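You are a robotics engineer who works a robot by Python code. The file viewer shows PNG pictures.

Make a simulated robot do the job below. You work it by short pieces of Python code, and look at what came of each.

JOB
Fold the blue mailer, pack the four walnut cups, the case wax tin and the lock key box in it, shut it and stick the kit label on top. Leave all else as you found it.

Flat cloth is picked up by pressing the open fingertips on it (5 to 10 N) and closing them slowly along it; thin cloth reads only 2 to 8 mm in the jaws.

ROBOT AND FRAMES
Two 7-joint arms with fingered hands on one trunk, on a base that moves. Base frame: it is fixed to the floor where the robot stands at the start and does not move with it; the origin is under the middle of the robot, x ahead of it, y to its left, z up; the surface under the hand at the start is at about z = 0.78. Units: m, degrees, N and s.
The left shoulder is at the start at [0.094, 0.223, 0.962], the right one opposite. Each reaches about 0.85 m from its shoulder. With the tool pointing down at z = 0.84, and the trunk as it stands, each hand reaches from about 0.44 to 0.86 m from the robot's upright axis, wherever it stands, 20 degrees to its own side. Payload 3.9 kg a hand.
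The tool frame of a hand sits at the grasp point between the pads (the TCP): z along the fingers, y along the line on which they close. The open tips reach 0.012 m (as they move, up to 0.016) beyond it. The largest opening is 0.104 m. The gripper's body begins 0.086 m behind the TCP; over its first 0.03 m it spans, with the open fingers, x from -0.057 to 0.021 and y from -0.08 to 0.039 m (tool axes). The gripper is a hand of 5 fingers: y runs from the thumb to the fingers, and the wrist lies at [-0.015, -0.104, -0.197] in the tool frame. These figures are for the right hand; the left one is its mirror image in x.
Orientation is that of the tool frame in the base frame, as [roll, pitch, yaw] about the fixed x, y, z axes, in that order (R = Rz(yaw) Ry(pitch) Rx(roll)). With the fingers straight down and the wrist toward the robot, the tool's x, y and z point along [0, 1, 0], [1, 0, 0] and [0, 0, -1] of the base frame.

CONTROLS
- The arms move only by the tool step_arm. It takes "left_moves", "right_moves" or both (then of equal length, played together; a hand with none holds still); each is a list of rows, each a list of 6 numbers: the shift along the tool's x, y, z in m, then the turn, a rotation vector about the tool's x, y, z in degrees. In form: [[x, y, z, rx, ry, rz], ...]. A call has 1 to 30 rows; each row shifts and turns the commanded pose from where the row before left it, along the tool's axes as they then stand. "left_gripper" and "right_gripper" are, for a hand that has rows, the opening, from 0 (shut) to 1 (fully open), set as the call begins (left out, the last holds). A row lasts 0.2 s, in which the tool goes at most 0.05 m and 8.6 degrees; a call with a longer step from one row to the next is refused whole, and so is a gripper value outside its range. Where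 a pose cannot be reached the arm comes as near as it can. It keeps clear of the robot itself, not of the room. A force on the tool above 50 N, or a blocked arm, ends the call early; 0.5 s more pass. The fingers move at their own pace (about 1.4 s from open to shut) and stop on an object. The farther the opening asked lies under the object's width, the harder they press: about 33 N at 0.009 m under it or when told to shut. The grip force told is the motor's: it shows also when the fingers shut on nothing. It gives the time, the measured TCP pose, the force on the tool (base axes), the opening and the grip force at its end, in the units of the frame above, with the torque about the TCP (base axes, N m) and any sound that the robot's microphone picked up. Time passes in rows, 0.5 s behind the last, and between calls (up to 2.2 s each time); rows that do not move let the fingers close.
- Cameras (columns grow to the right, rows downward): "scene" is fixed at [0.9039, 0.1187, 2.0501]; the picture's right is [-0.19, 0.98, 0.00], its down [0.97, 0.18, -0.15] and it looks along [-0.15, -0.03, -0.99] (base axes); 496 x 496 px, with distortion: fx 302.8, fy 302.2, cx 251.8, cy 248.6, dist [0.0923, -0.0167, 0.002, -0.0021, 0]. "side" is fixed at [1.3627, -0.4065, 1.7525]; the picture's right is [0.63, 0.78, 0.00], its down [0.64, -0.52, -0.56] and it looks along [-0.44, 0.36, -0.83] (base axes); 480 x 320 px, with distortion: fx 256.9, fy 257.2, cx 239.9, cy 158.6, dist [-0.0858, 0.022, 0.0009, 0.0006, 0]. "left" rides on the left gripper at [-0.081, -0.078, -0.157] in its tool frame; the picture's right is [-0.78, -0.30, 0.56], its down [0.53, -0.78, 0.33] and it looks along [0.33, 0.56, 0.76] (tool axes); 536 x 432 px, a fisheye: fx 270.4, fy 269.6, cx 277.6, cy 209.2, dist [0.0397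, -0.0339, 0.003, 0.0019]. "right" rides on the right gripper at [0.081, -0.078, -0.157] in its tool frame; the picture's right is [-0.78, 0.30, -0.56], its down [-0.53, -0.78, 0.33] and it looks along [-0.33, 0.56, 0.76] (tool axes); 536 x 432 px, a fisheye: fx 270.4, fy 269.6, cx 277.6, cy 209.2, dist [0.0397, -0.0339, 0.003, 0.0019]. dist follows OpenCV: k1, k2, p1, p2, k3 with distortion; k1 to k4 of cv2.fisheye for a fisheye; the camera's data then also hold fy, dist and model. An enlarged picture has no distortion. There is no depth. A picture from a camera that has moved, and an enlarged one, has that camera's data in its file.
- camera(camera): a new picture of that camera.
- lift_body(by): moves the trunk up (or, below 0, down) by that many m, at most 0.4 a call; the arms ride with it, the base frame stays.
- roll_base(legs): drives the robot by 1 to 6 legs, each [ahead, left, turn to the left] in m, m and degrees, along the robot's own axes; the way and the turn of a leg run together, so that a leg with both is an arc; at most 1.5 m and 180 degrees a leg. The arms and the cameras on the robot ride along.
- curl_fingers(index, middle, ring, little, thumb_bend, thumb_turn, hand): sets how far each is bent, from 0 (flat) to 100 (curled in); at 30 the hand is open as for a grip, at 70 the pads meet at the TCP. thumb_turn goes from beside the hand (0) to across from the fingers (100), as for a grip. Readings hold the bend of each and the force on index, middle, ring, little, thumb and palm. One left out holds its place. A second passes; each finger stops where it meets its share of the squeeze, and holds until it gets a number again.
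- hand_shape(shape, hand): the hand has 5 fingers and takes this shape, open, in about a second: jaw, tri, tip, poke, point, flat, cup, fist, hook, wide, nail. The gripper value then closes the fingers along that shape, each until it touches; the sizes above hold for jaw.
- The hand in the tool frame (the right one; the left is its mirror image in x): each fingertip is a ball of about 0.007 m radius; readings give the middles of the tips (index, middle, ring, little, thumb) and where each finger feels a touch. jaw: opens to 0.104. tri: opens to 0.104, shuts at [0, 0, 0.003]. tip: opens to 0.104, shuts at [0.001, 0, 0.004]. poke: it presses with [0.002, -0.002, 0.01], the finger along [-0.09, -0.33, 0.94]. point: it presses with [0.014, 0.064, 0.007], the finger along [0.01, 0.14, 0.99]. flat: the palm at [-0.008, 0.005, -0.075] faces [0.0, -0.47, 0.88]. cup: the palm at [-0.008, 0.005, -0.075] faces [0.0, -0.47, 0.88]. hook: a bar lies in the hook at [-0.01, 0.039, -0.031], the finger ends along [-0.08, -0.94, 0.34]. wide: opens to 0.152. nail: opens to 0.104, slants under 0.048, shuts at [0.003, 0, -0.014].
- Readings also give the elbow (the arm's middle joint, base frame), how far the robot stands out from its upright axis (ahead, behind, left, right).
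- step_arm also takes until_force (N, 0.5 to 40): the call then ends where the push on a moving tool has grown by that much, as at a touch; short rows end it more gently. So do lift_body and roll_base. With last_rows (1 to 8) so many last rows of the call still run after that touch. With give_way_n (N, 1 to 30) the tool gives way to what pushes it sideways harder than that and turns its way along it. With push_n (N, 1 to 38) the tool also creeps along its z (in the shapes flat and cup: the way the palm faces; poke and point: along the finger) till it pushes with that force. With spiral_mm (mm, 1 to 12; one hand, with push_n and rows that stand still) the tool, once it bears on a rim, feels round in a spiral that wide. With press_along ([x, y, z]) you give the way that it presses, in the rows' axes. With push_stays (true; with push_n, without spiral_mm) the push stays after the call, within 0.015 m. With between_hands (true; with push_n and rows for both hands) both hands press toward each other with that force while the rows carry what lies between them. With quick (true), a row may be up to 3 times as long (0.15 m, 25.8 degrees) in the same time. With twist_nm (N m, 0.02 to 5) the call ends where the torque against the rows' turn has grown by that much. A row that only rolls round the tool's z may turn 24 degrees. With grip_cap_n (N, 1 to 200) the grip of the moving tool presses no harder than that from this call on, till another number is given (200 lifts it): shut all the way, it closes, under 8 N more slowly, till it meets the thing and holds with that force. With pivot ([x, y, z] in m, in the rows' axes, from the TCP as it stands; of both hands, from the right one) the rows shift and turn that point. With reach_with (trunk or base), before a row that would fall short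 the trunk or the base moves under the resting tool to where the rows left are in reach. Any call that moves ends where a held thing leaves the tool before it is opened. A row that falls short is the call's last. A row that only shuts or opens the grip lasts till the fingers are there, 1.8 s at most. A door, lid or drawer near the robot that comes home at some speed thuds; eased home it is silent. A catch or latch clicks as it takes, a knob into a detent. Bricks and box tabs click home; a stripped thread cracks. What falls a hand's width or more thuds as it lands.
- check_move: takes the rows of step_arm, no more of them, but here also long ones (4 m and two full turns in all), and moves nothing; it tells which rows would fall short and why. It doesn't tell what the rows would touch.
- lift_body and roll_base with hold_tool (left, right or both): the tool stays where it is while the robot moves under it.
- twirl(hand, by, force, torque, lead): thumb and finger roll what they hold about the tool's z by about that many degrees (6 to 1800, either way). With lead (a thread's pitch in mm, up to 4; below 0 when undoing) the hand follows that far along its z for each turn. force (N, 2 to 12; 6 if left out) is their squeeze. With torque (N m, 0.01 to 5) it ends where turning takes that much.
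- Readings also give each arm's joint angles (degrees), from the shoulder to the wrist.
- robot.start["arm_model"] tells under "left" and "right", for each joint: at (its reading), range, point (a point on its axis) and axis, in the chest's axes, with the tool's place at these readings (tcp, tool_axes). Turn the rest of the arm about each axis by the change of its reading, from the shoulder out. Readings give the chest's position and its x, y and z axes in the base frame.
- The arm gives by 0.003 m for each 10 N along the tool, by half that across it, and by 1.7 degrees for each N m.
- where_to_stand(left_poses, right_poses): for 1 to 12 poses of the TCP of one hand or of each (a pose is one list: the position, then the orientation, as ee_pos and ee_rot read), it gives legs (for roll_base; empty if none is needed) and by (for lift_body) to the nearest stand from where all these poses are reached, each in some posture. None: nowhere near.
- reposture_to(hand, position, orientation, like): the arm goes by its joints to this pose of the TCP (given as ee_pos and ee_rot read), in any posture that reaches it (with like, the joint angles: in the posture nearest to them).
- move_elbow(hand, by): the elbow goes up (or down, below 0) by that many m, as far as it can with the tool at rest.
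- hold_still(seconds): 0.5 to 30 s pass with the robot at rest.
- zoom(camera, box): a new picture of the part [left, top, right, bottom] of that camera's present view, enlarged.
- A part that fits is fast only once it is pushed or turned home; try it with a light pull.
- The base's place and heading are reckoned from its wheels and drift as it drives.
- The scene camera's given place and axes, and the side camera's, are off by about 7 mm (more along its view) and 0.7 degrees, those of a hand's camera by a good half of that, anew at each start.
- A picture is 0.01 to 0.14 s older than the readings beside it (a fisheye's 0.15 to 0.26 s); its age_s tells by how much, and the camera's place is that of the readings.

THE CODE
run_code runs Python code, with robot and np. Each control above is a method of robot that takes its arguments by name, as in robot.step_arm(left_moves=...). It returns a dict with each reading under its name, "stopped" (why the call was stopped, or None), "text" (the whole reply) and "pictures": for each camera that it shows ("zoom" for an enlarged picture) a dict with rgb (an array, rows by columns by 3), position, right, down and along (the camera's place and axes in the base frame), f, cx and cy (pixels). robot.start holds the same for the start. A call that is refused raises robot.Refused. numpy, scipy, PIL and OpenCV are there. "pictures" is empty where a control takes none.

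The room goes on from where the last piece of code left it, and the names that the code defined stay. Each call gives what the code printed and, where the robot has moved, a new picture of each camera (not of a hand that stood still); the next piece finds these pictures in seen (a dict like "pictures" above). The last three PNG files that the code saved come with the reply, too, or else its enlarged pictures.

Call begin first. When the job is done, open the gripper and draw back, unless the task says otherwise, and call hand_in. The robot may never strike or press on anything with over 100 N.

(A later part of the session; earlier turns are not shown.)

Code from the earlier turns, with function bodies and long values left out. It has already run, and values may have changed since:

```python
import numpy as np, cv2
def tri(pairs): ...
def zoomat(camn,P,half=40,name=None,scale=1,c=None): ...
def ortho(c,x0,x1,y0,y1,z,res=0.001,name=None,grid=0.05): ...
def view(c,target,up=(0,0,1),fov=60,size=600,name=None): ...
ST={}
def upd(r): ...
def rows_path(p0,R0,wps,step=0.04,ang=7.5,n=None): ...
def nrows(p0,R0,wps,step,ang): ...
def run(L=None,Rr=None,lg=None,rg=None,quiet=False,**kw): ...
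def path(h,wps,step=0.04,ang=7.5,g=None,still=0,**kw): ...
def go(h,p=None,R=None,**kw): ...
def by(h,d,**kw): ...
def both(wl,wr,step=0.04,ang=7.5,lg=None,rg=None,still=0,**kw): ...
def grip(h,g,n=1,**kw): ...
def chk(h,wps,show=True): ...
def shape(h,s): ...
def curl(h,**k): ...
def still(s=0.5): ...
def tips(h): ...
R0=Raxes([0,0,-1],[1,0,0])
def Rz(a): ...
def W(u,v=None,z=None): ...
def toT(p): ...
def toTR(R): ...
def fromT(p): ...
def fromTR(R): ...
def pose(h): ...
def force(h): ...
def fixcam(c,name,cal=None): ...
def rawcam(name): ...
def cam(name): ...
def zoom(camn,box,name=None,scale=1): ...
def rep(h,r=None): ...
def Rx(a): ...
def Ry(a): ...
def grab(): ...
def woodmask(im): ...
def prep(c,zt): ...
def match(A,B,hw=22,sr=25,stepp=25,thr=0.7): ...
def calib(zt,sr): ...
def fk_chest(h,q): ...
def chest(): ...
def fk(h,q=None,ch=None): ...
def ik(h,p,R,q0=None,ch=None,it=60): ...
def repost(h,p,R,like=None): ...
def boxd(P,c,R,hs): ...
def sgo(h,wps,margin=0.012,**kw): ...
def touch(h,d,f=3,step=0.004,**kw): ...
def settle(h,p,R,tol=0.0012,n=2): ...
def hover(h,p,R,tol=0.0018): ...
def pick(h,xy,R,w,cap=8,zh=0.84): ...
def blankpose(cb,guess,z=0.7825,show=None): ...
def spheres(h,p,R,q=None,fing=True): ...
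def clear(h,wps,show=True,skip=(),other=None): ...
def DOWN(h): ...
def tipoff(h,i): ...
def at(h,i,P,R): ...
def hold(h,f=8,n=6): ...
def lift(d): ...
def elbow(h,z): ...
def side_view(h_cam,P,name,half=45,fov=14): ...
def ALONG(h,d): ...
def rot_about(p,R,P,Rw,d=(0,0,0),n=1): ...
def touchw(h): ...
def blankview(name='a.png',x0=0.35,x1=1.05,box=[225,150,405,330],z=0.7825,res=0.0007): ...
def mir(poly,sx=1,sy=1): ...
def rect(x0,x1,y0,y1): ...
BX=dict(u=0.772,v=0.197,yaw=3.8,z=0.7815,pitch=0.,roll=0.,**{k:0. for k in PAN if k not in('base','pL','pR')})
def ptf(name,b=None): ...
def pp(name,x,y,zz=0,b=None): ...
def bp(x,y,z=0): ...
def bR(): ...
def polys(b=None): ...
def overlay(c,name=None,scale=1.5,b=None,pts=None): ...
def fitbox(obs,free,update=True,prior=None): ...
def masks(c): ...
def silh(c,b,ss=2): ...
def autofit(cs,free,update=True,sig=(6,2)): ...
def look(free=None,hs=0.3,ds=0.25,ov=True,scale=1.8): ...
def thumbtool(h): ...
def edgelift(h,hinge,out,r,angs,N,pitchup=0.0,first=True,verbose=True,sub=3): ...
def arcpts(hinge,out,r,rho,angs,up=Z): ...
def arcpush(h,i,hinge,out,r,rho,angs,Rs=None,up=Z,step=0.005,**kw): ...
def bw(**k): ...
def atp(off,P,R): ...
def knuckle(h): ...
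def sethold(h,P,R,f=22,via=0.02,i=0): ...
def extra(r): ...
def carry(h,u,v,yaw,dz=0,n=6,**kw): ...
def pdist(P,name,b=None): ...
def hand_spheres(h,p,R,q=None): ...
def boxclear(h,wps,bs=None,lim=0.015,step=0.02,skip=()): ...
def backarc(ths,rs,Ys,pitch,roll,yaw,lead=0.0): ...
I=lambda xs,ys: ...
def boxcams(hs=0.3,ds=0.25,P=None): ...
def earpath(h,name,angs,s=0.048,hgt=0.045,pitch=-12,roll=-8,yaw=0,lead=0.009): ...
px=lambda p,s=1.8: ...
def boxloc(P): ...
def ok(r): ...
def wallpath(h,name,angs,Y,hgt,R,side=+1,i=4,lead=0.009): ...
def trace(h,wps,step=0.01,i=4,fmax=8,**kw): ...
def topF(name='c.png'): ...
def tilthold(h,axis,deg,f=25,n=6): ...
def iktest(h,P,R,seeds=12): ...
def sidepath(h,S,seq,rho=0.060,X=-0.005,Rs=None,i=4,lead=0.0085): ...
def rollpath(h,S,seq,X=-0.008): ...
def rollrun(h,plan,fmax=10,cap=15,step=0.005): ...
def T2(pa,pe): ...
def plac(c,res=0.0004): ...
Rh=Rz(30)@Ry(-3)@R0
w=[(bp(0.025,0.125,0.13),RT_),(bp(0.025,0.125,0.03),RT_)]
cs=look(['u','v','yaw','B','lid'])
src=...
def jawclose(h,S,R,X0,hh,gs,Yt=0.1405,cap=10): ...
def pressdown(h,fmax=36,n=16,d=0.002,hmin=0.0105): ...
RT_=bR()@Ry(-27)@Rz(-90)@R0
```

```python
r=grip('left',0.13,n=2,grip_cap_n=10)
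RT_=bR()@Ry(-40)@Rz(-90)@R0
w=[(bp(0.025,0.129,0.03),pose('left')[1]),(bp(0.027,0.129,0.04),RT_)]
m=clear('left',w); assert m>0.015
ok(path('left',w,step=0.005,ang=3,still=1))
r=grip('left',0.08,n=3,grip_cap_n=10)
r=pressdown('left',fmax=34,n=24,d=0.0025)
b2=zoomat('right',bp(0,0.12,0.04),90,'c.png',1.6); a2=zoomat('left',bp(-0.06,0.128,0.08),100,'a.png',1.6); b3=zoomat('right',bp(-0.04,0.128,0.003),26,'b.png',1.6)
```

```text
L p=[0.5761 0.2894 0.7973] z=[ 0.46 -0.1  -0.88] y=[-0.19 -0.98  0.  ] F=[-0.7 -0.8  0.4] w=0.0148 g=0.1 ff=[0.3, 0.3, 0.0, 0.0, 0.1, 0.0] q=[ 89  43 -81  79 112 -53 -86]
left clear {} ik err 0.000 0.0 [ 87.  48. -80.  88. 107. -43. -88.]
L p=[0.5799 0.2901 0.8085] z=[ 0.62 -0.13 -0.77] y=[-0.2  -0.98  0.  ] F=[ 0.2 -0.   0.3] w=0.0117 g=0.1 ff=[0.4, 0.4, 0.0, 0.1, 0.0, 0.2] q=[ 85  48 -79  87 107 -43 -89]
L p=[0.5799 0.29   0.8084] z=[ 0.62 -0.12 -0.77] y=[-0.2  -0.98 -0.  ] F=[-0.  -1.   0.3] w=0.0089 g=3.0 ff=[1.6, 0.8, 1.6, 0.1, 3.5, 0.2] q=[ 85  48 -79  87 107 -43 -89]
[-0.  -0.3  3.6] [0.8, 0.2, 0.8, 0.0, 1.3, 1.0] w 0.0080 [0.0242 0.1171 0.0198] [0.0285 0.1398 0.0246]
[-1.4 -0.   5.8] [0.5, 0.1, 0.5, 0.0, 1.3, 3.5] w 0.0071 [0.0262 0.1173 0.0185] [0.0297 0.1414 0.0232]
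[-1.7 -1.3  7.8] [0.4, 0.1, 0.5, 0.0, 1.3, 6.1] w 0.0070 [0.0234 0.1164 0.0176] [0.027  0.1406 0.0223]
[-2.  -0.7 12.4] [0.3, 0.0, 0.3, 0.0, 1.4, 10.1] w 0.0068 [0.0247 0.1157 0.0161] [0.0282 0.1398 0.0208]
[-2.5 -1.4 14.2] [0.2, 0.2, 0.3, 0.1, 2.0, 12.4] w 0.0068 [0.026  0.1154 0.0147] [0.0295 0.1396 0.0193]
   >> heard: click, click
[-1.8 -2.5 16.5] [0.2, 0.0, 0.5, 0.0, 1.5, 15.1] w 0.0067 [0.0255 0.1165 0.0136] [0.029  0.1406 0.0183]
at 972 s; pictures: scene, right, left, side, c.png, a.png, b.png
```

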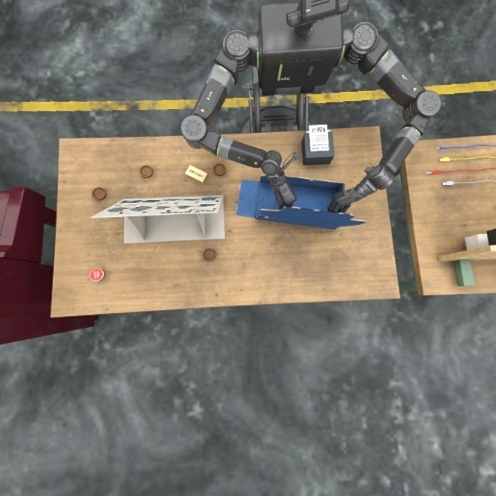

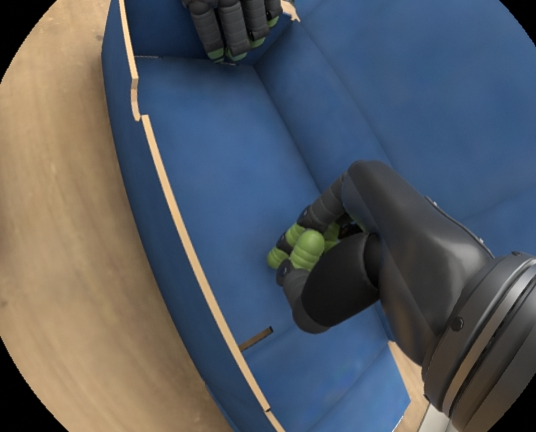

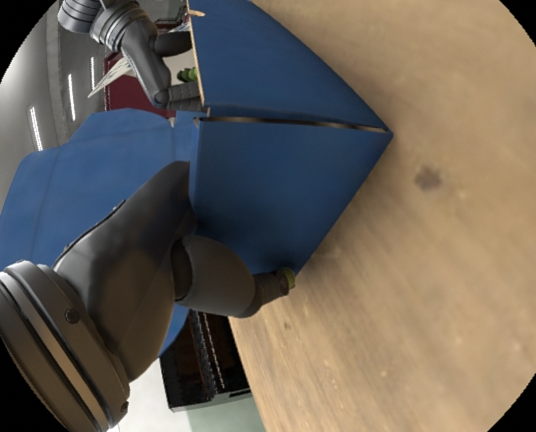

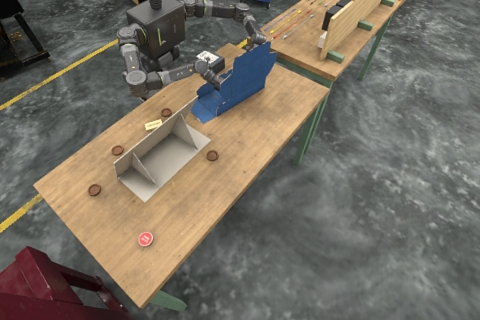

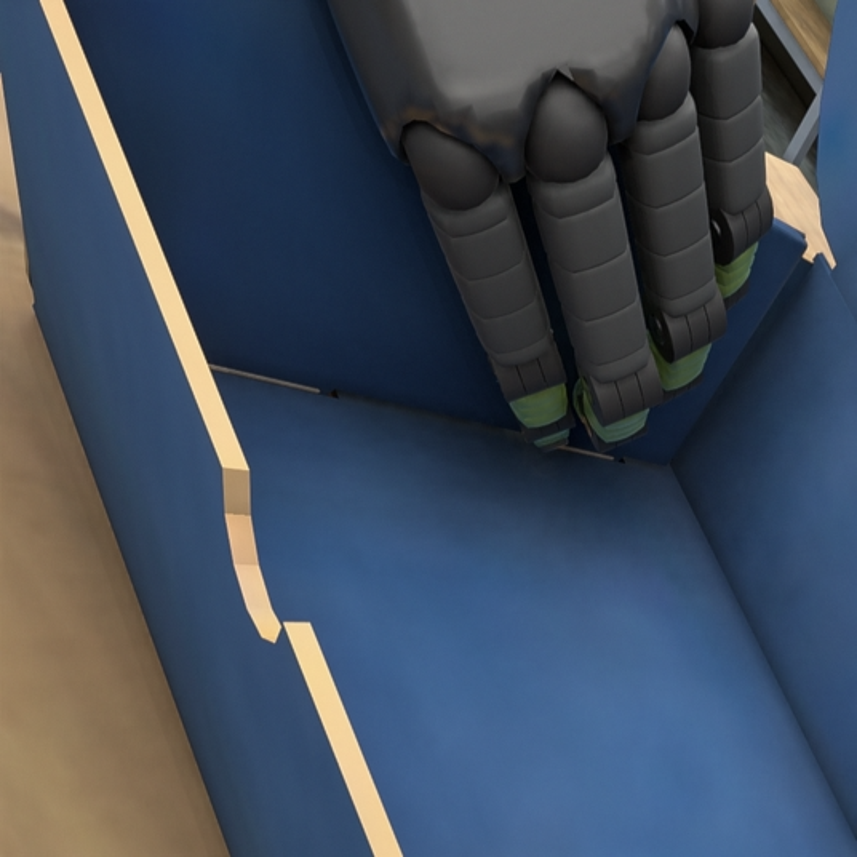

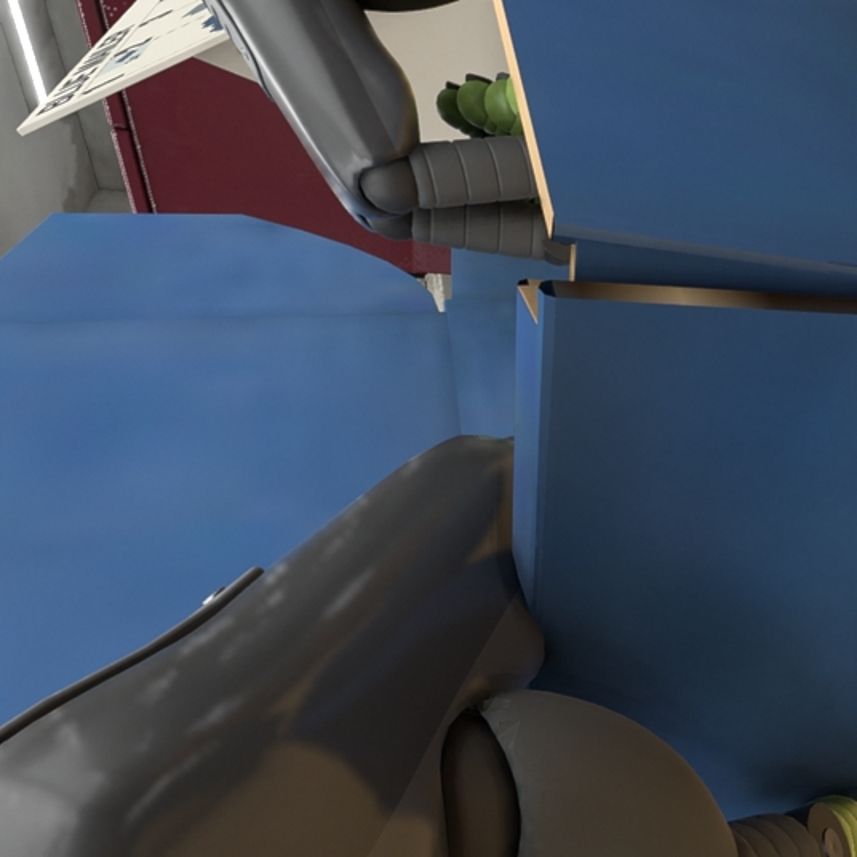

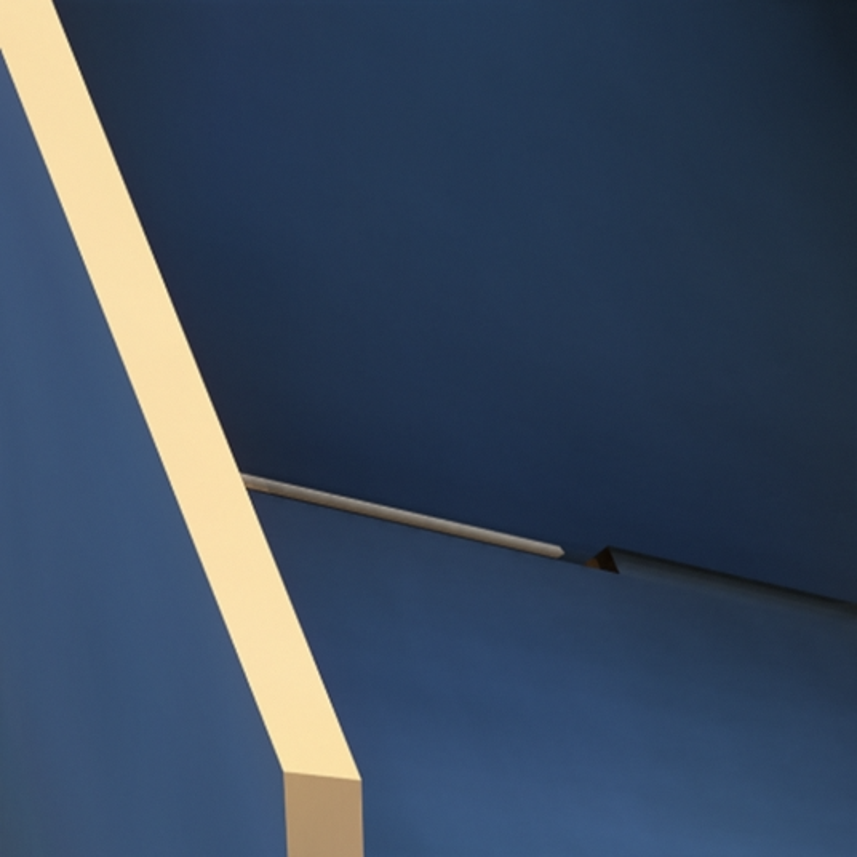

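```python
r=pressdown('left',fmax=22,n=3,d=0.0025)
still(8)
ok(by('left',[0,0,0.016],step=0.004,still=1))
grip('left',0.4,n=2,grip_cap_n=20)
p,R=pose('left'); ok(path('left',[(p+bR()@[-0.01,0,0.07],R)],step=0.015,still=1,quiet=True))
ok(path('left',[(bp(0.0,0.16,0.16),bR()@Ry(-20)@Rz(-70)@R0)],quiet=True))
BX.update(sL=90,iL=180,eFL=90,eBL=90)
b2=zoomat('right',bp(0,0.12,0.04),90,'c.png',1.6)
cs=look(['u','v','yaw','B','lid'])
```

```text
[-1.4 -2.7 20.3] [0.2, 0.1, 0.4, 0.1, 1.6, 18.2] w 0.0067 [0.0244 0.1163 0.0123] [0.0279 0.1404 0.0169]
[ 0.3 -2.  23. ] [0.2, 0.1, 0.4, 0.0, 1.7, 21.2] w 0.0067 [0.024  0.1161 0.0118] [0.0274 0.1402 0.0163]
L p=[0.581  0.2897 0.8043] z=[ 0.62 -0.12 -0.78] y=[-0.19 -0.98 -0.  ] F=[ 0.2 -2.   1.1] w=0.0076 g=0.8 ff=[0.5, 0.1, 0.5, 0.0, 0.7, 2.0] q=[ 86  48 -80  86 107 -42 -89]
L p=[0.5814 0.2899 0.8048] z=[ 0.62 -0.12 -0.78] y=[-0.19 -0.98 -0.  ] F=[-0.  -0.9  0.9] w=0.0394 g=0.1 ff=[0.0, 0.0, 0.1, 0.0, 0.0, 1.8] q=[ 86  48 -80  86 107 -42 -89]
{'u': 0.5281, 'v': 0.1697, 'yaw': -11.7, 'B': 88.1, 'lid': -4.0}
at 988 s; pictures: scene, right, left, side, c.png, a.png, b.png
```

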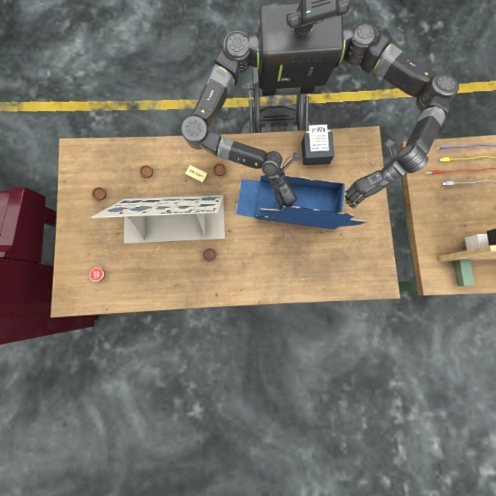

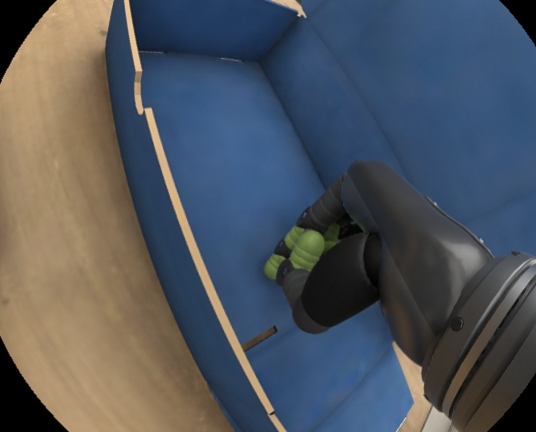

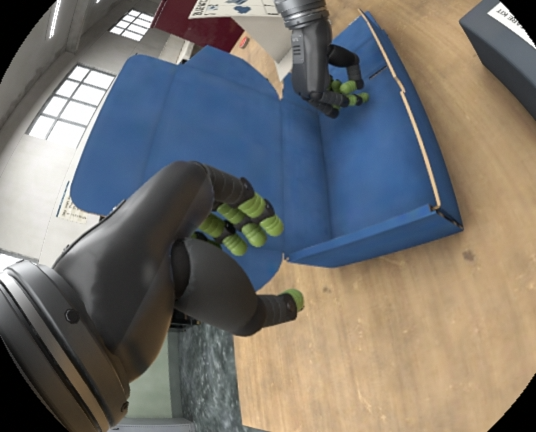

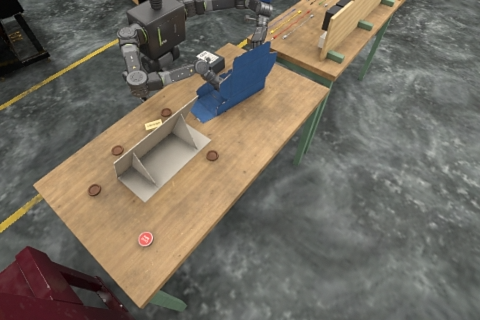

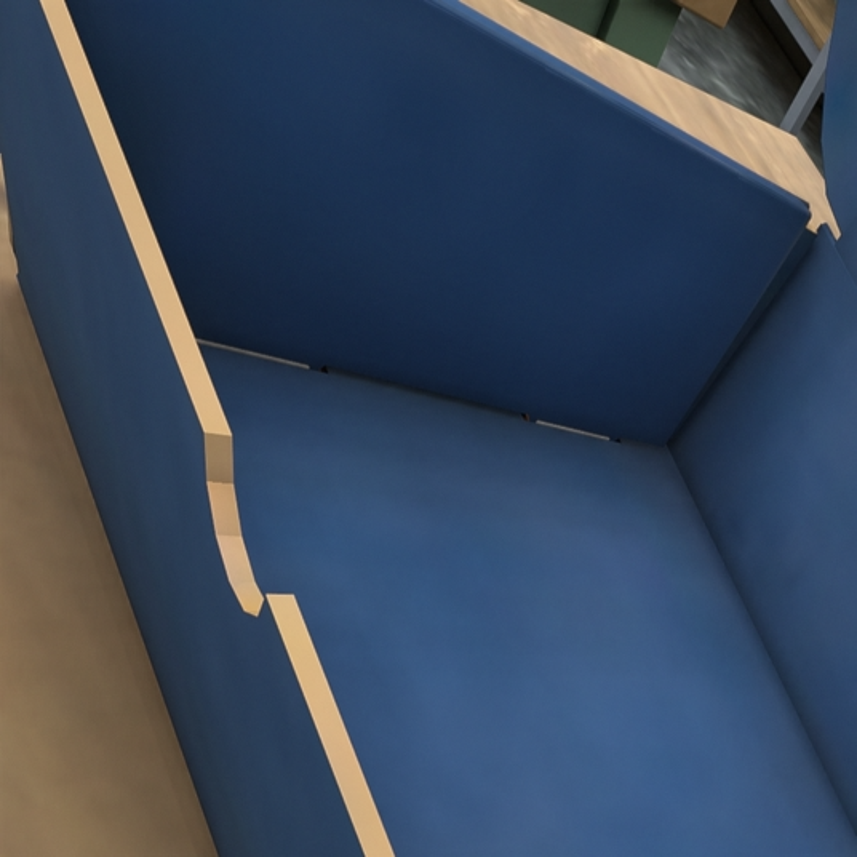

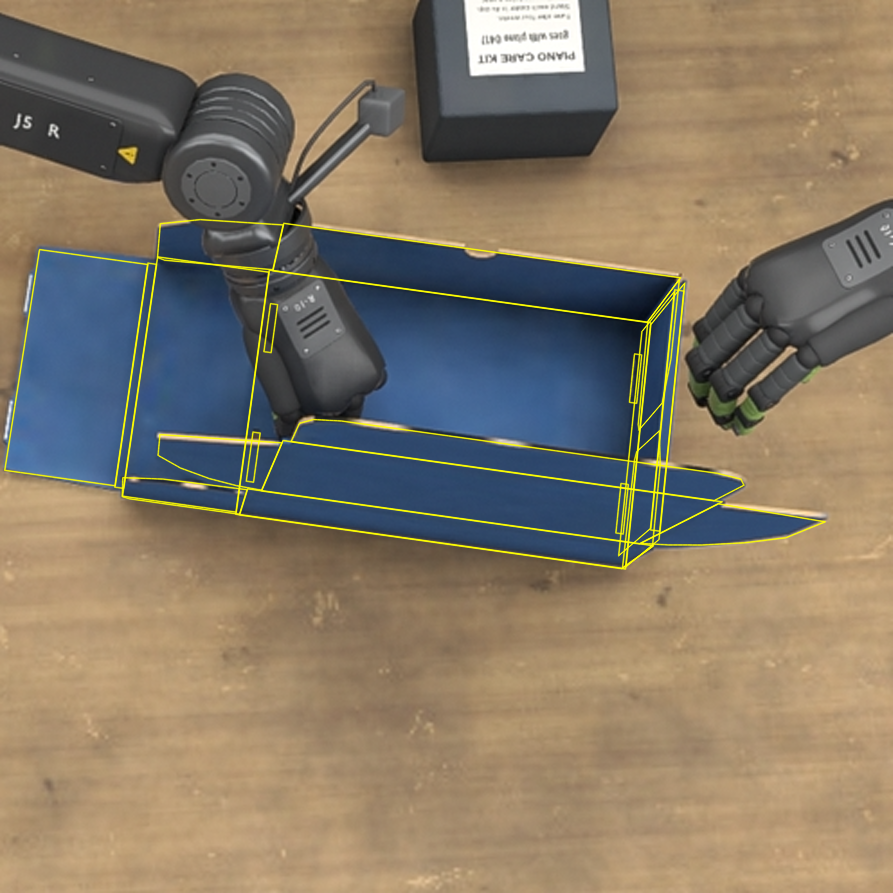

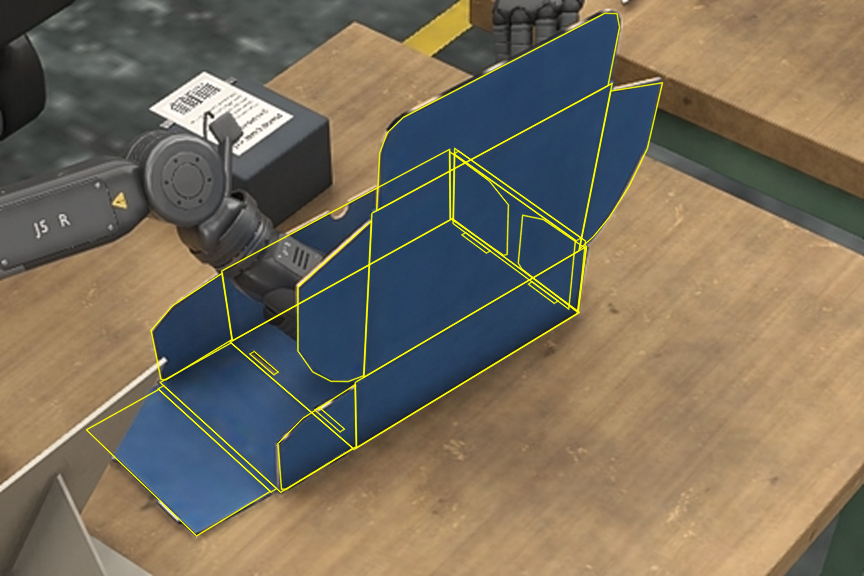

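```python
by('right',[0,0,0.012],step=0.002,quiet=True)
p,R=pose('right'); ok(sgo('right',[(p+[0,0,0.05],R),(p+[-0.02,-0.0,0.13],R),(np.array([0.42,-0.04,0.95]),Rz(10)@Ry(-12)@R0)],quiet=True))
RG=bR()@Ry(-15)@Rz(-90)@R0
ok(sgo('left',[(bp(-0.005,0.130,0.12),RG),(bp(-0.005,0.130,0.055),RG)],g=0.35,step=0.02,still=1))
r=grip('left',0.02,n=4,grip_cap_n=14)
p,R=pose('left'); d=np.array([-0.012,0.108,0.0])
m=clear('left',[(p+d,R)]); assert m>0.02
ok(path('left',[(p+d,R)],step=0.008,still=2))
grip('left',0.35,n=2,grip_cap_n=20,quiet=True)
ok(by('left',[-0.005,0,0.07],step=0.02,quiet=True))
BX['u']+=d[0]; BX['v']+=d[1]
cs=look(['u','v','yaw','B','lid'])
```

```text
right clear {} ik err 0.000 0.0 [108.  60. -78. 134.  61. -79.  66.]
left clear {} ik err 0.000 0.0 [ 96.  41. -82.  76. 116. -69. -78.]
L p=[0.5489 0.3005 0.8395] z=[ 0.25 -0.06 -0.97] y=[-0.2  -0.98  0.01] F=[0.2 0.1 0.6] w=0.0357 g=0.1 ff=[0.1, 0.0, 0.1, 0.0, 0.0, 0.0] q=[ 96  42 -80  76 116 -69 -78]
L p=[0.5492 0.3007 0.8378] z=[ 0.25 -0.06 -0.97] y=[-0.2  -0.98  0.  ] F=[ 0.5 -0.6 -1.2] w=0.0070 g=13.9 ff=[7.9, 1.7, 1.9, 0.9, 12.2, 0.0] q=[ 95  42 -80  76 116 -69 -78]
left clear {} ik err 0.000 0.0 [ 94.  52. -78.  72. 120. -77. -90.]
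L p=[0.538  0.4099 0.838 ] z=[ 0.25 -0.06 -0.97] y=[-0.2  -0.98  0.01] F=[ 0.7 -0.7  0.3] w=0.0078 g=14.2 ff=[8.1, 1.9, 2.3, 0.0, 12.1, 0.0] q=[ 95  52 -79  72 120 -77 -90]
{'u': 0.5289, 'v': 0.2814, 'yaw': -7.3, 'B': 88.9, 'lid': -4.9}
at 1003 s; pictures: scene, right, left, side, a.png, b.png
```

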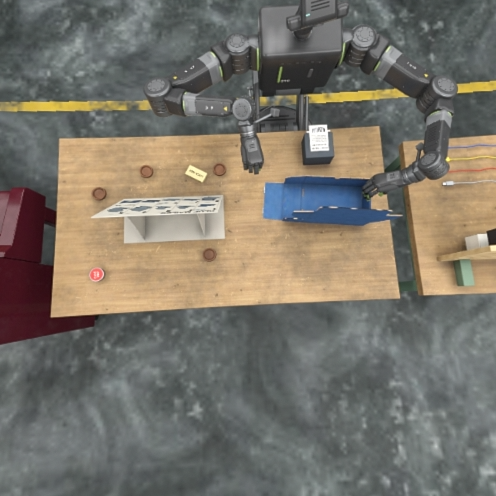

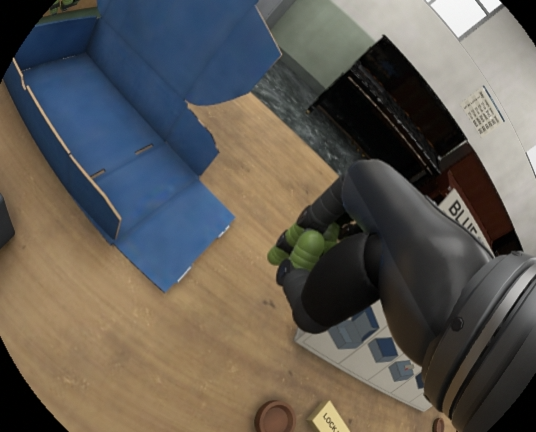

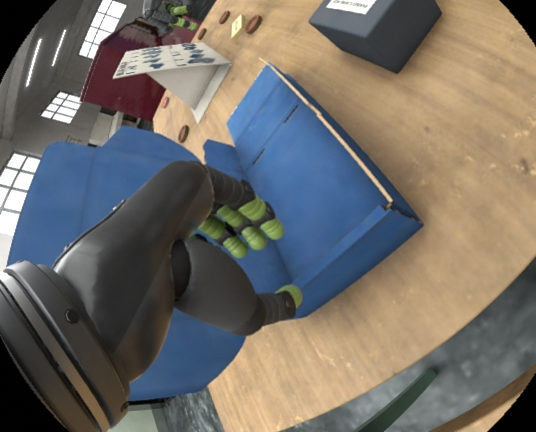

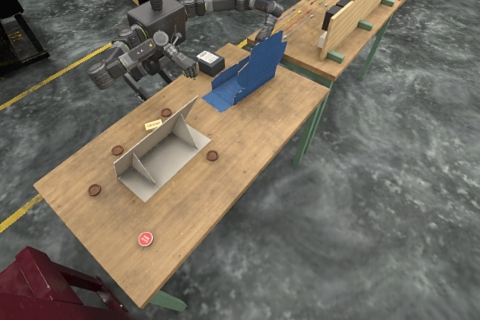

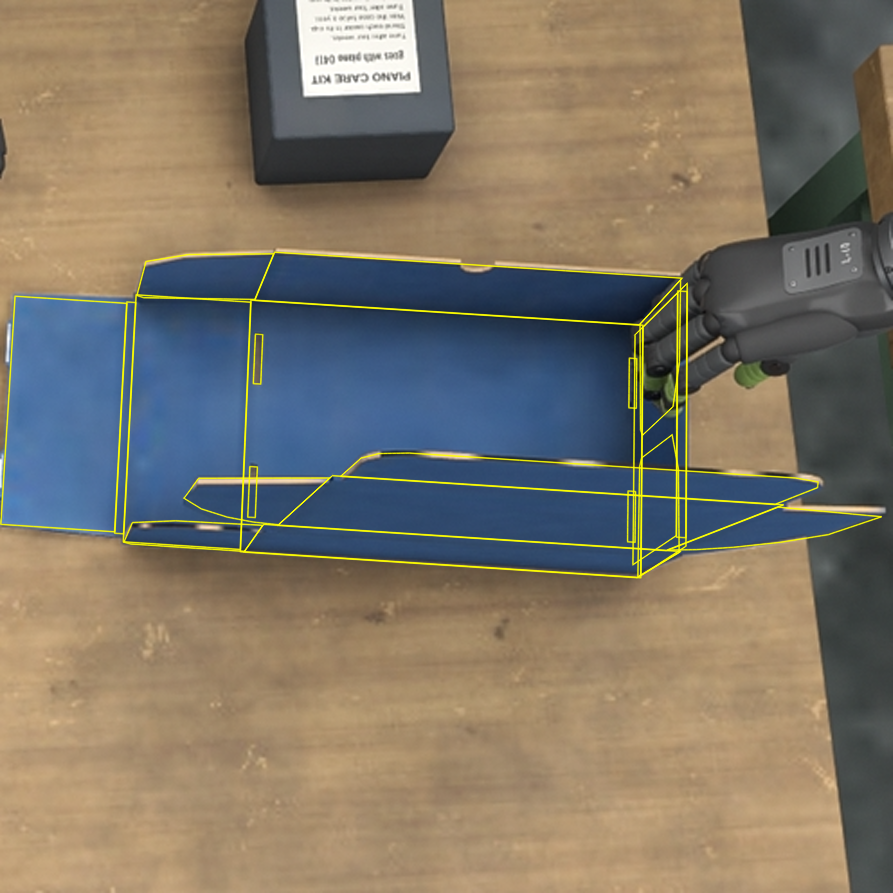

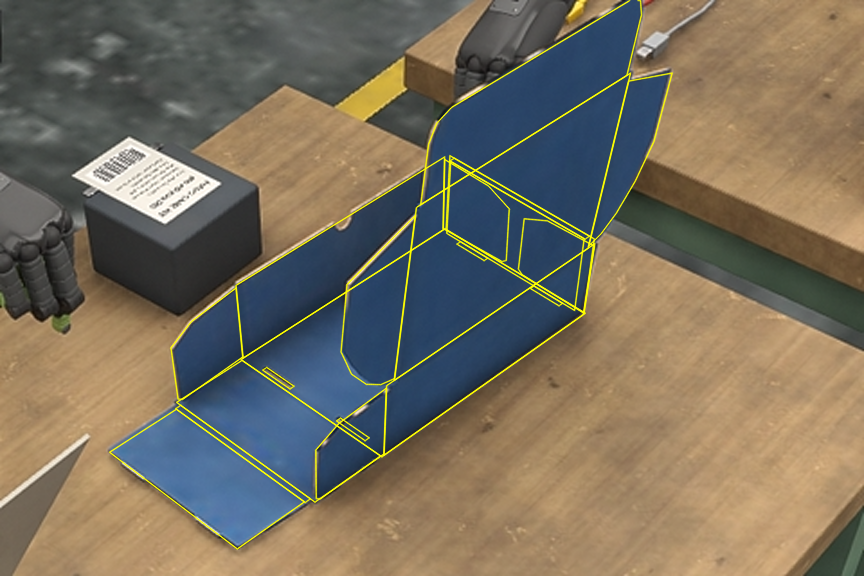

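```python
ok(by('left',[-0.02,0,0.03],quiet=True))
shape('left','poke'); run(L=[[0]*6],grip_cap_n=200,quiet=True)
Rh=Rz(-35)@Ry(-3)@R0
w=[at('left',0,bp(-0.01,0.062,0.15),Rh),at('left',0,bp(-0.005,0.062,0.04),Rh)]
m=clear('left',w); boxclear('left',w+[at('left',0,bp(-0.005,0.062,0.009),Rh)],BX,skip=('base',)); assert m>0.02
ok(path('left',w,quiet=True))
sethold('left',bp(-0.005,0.062,0.0015),Rh,f=24)
shape('right','fist'); curl('right',thumb_turn=22,thumb_bend=0); still(1.5); print(np.array(ST['right_fingertips']),ST['right_bend'])
cs=look(['u','v','yaw','B','lid'])
```

```text
left clear {} ik err 0.000 0.0 [103.  56. -95. 100.  83. -47.  12.]
left box {}
left clear {} ik err 0.000 0.0 [ 99.  55. -95.  98.  81. -44.  12.]
   STOPPED: stopped in row 9 (left hand): the force on the tool changed by as much as was asked; the commanded pose now lies on the row's line, as far along as the tool got
L p=[0.5366 0.3441 0.7902] z=[ 0.07 -0.04 -1.  ] y=[ 0.82 -0.57  0.08] F=[ 1.8  0.2 24. ] w=0.0001 g=0.0 ff=[23.9, 0.0, 0.0, 0.0, 0.0, 0.0] q=[ 96  55 -94  98  78 -41  12]
[0.5321 0.3428 0.7875]
[[ 0.0065 -0.0049 -0.0571]
 [-0.0095 -0.0078 -0.0572]
 [-0.0254 -0.0097 -0.063 ]
 [-0.0374 -0.0097 -0.0676]
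 [ 0.0963 -0.0609 -0.0612]] [100.0, 100.0, 100.0, 100.0, 0.0, 25.0]
{'u': 0.5288, 'v': 0.2813, 'yaw': -7.2, 'B': 88.4, 'lid': -4.3}
at 1019 s; pictures: scene, right, left, side, a.png, b.png
```

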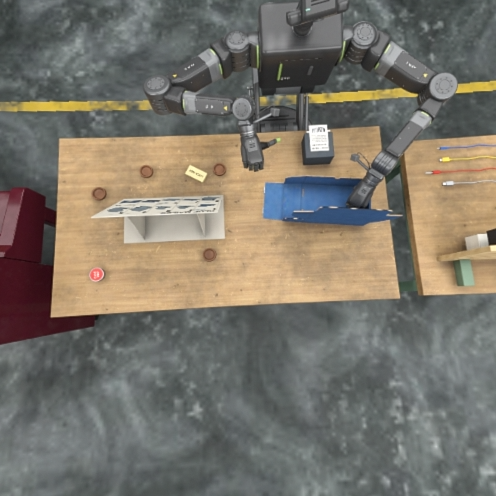

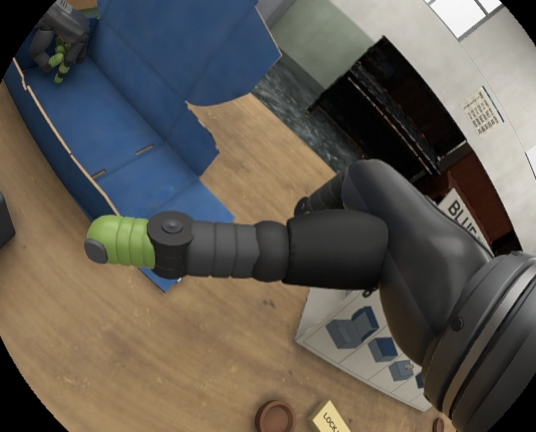

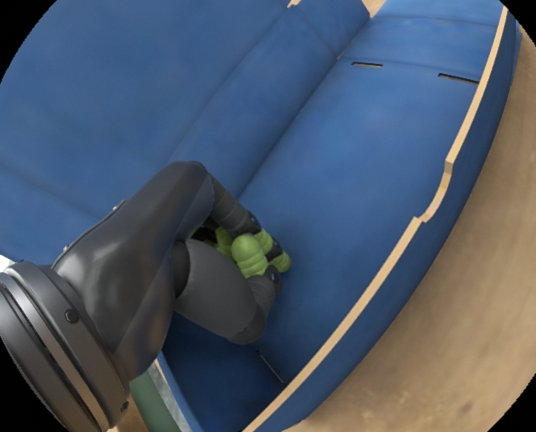

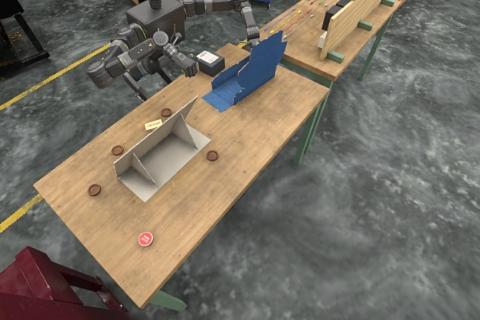

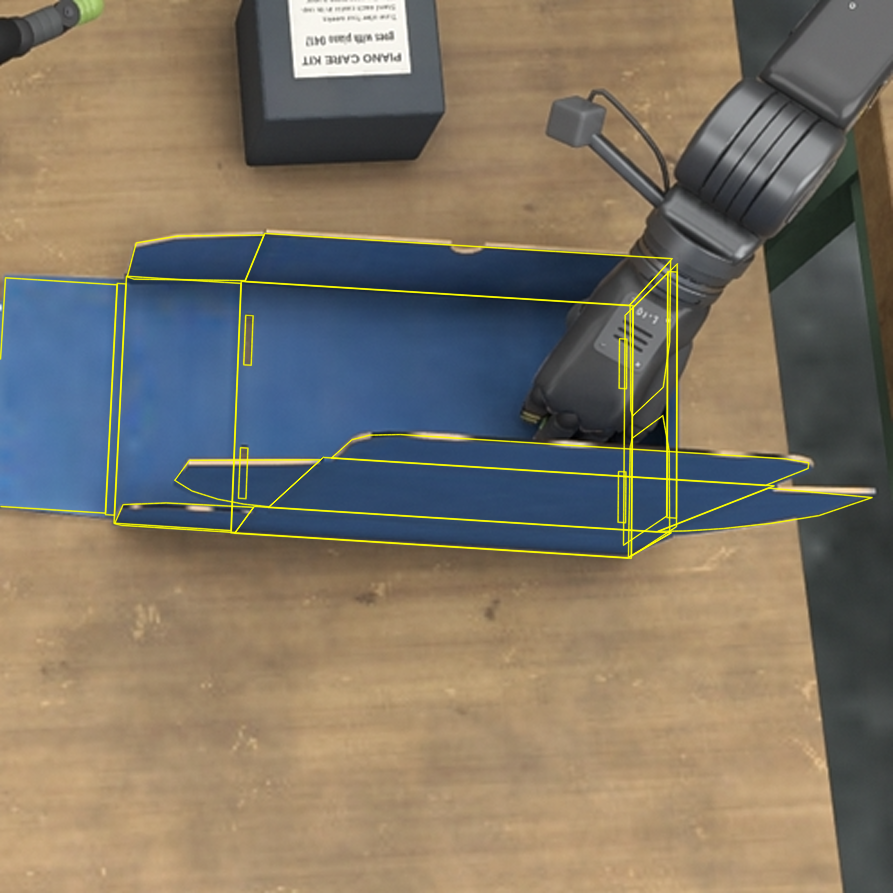

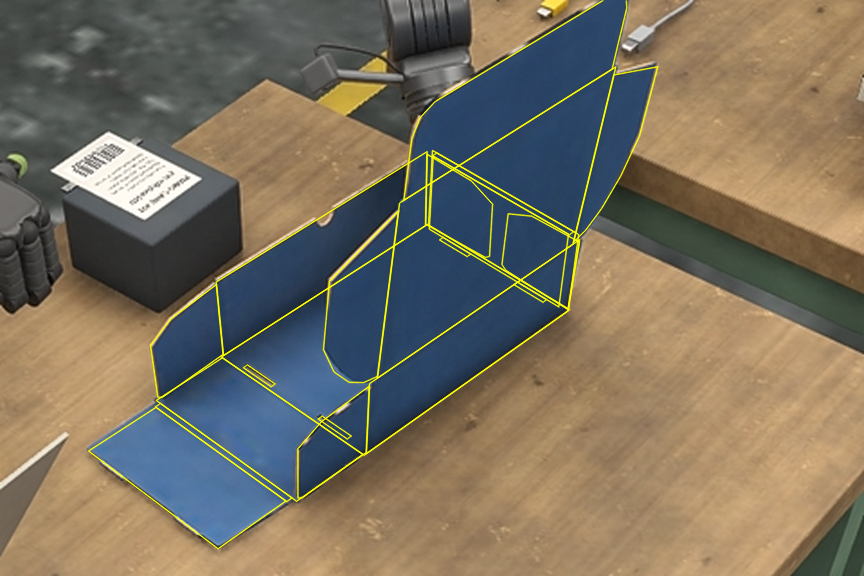

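```python
still(0.5); print(tipoff('right',4))
angsF=[-14,0,15,30,42,55,70,85,100,110,118]
wF,bsF=earpath('right','eFR',angsF,s=0.055,hgt=0.042,pitch=-12,roll=-3,yaw=-8)
R1=wF[0][1]; preF=[at('right',4,bp(-0.118,-0.235,0.10),R1),at('right',4,bp(-0.118,-0.20,0.045),R1)]
clear('right',preF+wF); boxclear('right',preF+wF,[BX]*2+bsF); r=chk('right',preF+[wF[0],wF[5],wF[-1]])
angsB=[-20,-5,10,22,32,42,55,70,85,100,110,118]
for rl,yw in((-9,0),(-12,0),(-12,-8)):
    wB,bsB=earpath('right','eBR',angsB,s=0.055,hgt=0.042,pitch=-12,roll=rl,yaw=yw)
    R2=wB[0][1]; preB=[at('right',4,bp(0.0,-0.24,0.048),R2),at('right',4,bp(0.125,-0.24,0.045),R2)]
    print(rl,yw); clear('right',preB+wB); boxclear('right',preB+wB,[bw(eFR=88)]*2+[dict(b,eFR=88) for b in bsB])
```

```text
[ 0.0963 -0.0609 -0.0612]
right clear {'table': (0.029, 'thumb')} ik err 0.000 0.0 [ 89.  28. -92. 100.  30. -70.  84.]
right box {'eFR:tip': (-0.0, 12), 'eFR:thumb': (-0.009, 3), 'iR:f0': (0.014, 2), 'iR:f1': (0.014, 2), 'eBR:f0': (0.011, 10), 'eBR:f1': (0.007, 11), 'eBR:f2': (0.011, 12)}
every row is in reach
right fingertips at the last pose, as now bent (base frame): [[0.503, 0.206, 0.828], [0.505, 0.19, 0.827], [0.505, 0.174, 0.831], [0.507, 0.162, 0.835], [0.426, 0.28, 0.825]]
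-9 0
right clear {'placard': (0.029, 'fore'), 'table': (0.02, 'thumb')} ik err 0.000 0.0 [ 87.  25. -90.  85.  31. -62.  85.]
right box {'eBR:tip': (-0.004, 2), 'eBR:thumb': (-0.006, 2), 'dR:cam': (0.007, 2)}
-12 0
right clear {'placard': (0.022, 'fore'), 'table': (0.015, 'thumb')} ik err 0.000 0.0 [ 86.  26. -90.  85.  30. -59.  87.]
right box {'eBR:tip': (-0.004, 2), 'eBR:thumb': (-0.006, 2), 'dR:cam': (0.012, 2)}
-12 -8
right clear {'placard': (0.01, 'fore'), 'table': (0.015, 'thumb')} ik err 0.000 0.0 [ 87.  25. -90.  81.  36. -50.  77.]
right box {'eBR:tip': (-0.004, 2), 'eBR:thumb': (-0.003, 2), 'dR:cam': (0.013, 2)}
at 1019 s; pictures: scene, side
```

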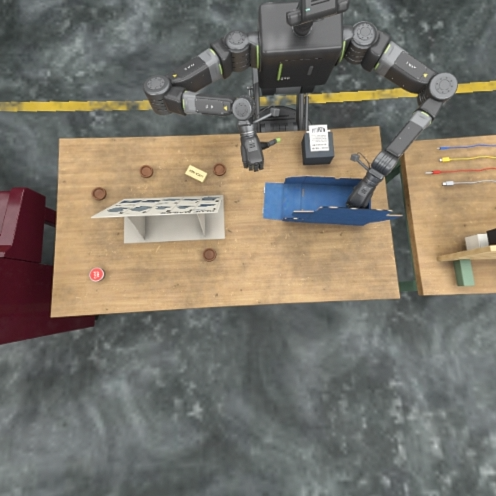

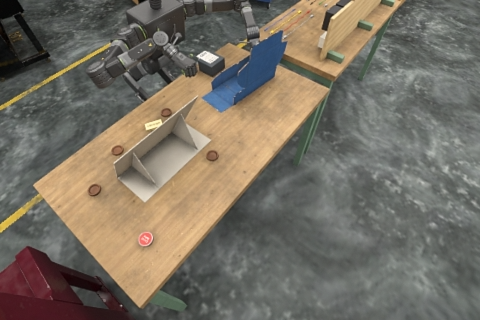

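```python
ok(path('right',preF,step=0.03,quiet=True))
good=trace('right',wF,step=0.008,fmax=4.5)
if good:
    still(4.5); print(force('right')@bR())
    w,bs=earpath('right','eFR',[100,80,65],s=0.055,hgt=0.042,pitch=-12,roll=-3,yaw=-8)
    trace('right',w,step=0.01,fmax=5)
    ok(path('right',[at('right',4,bp(-0.045,-0.20,0.05),R1)],step=0.02,quiet=True)); BX['eFR']=88
c=topF('a.png'); c3=cam('left'); overlay(c3,'c.png',1.8)
for pt,rl,yw in((-20,-8,0),(-24,-6,0),(-20,-6,8)):
    wB,bsB=earpath('right','eBR',angsB,s=0.055,hgt=0.042,pitch=pt,roll=rl,yaw=yw)
    R2=wB[0][1]; preB=[at('right',4,bp(0.0,-0.24,0.048),R2),at('right',4,bp(0.125,-0.24,0.045),R2)]
    print(pt,rl,yw); clear('right',preB+wB); boxclear('right',preB+wB,[BX]*2+bsB)
```

```text
tip [-0.1112 -0.1813  0.0406] F [ 1.3 -1.3 -0.5] ff [0.0, 0.0, 0.0, 0.0, 0.0, 0.1]
tip [-0.0992 -0.1864  0.0413] F [-0.5  0.2 -0.7] ff [0.1, 0.1, 0.1, 0.0, 0.1, 0.0]
tip [-0.0792 -0.1813  0.0534] F [-0.3 -0.4 -0.4] ff [0.0, 0.0, 0.0, 0.0, 0.5, 0.0]
tip [-0.0723 -0.1798  0.0526] F [-0.9 -0.4 -1. ] ff [0.0, 0.1, 0.0, 0.1, 0.9, 0.0]
tip [-0.0569 -0.1753  0.0478] F [-1.  -1.3  0.1] ff [0.1, 0.1, 0.0, 0.0, 1.2, 0.1]
tip [-0.0467 -0.1675  0.0423] F [-0.5  0.6  0. ] ff [0.0, 0.0, 0.0, 0.1, 0.8, 0.1]
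tip [-0.0366 -0.1514  0.0601] F [ 0.4 -1.8  0.8] ff [0.1, 0.0, 0.0, 0.0, 0.7, 0.0]
tip [-0.028  -0.1346  0.0579] F [-1.2 -1.1  0.4] ff [0.1, 0.1, 0.1, 0.1, 0.7, 0.0]
tip [-0.035  -0.1259  0.0541] F [-0.6 -0.1 -0.7] ff [0.1, 0.0, 0.0, 0.0, 1.0, 0.1]
tip [-0.0297 -0.1163  0.0496] F [ 1.1 -0.9 -0.8] ff [0.1, 0.0, 0.0, 0.1, 0.8, 0.0]
tip [-0.0354 -0.1097  0.0473] F [ 0.6 -0.7  0.3] ff [0.0, 0.0, 0.0, 0.0, 1.0, 0.0]
[-0.4617 -0.5539  0.9   ]
tip [-0.026  -0.1241  0.0511] F [ 0.5  0.  -0.1] ff [0.1, 0.0, 0.0, 0.0, 0.3, 0.0]
tip [-0.0323 -0.1404  0.0511] F [-0.7  0.3 -0.5] ff [0.1, 0.0, 0.1, 0.0, 0.1, 0.0]
tip [-0.0364 -0.1565  0.0497] F [ 0.7 -0.9  0.4] ff [0.1, 0.0, 0.0, 0.0, 0.0, 0.0]
-20 -8 0
right clear {'placard': (0.03, 'fore'), 'table': (0.015, 'thumb')} ik err 0.000 0.0 [ 85.  26. -91.  89.  19. -64.  91.]
right box {'eBR:tip': (-0.004, 2), 'eBR:thumb': (-0.007, 2)}
-24 -6 0
right clear {'placard': (0.036, 'fore'), 'table': (0.02, 'thumb')} ik err 0.000 0.0 [ 85.  26. -91.  91.  14. -67.  92.]
right box {'eBR:tip': (-0.004, 2), 'eBR:thumb': (-0.008, 2)}
-20 -6 8
right clear {'table': (0.019, 'thumb')} ik err 0.000 0.0 [ 85.  25. -91.  92.  18. -76.  96.]
right box {'eBR:tip': (-0.004, 2), 'eBR:thumb': (-0.011, 2)}
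at 1044 s; pictures: scene, right, left, side, a.png, c.png
```

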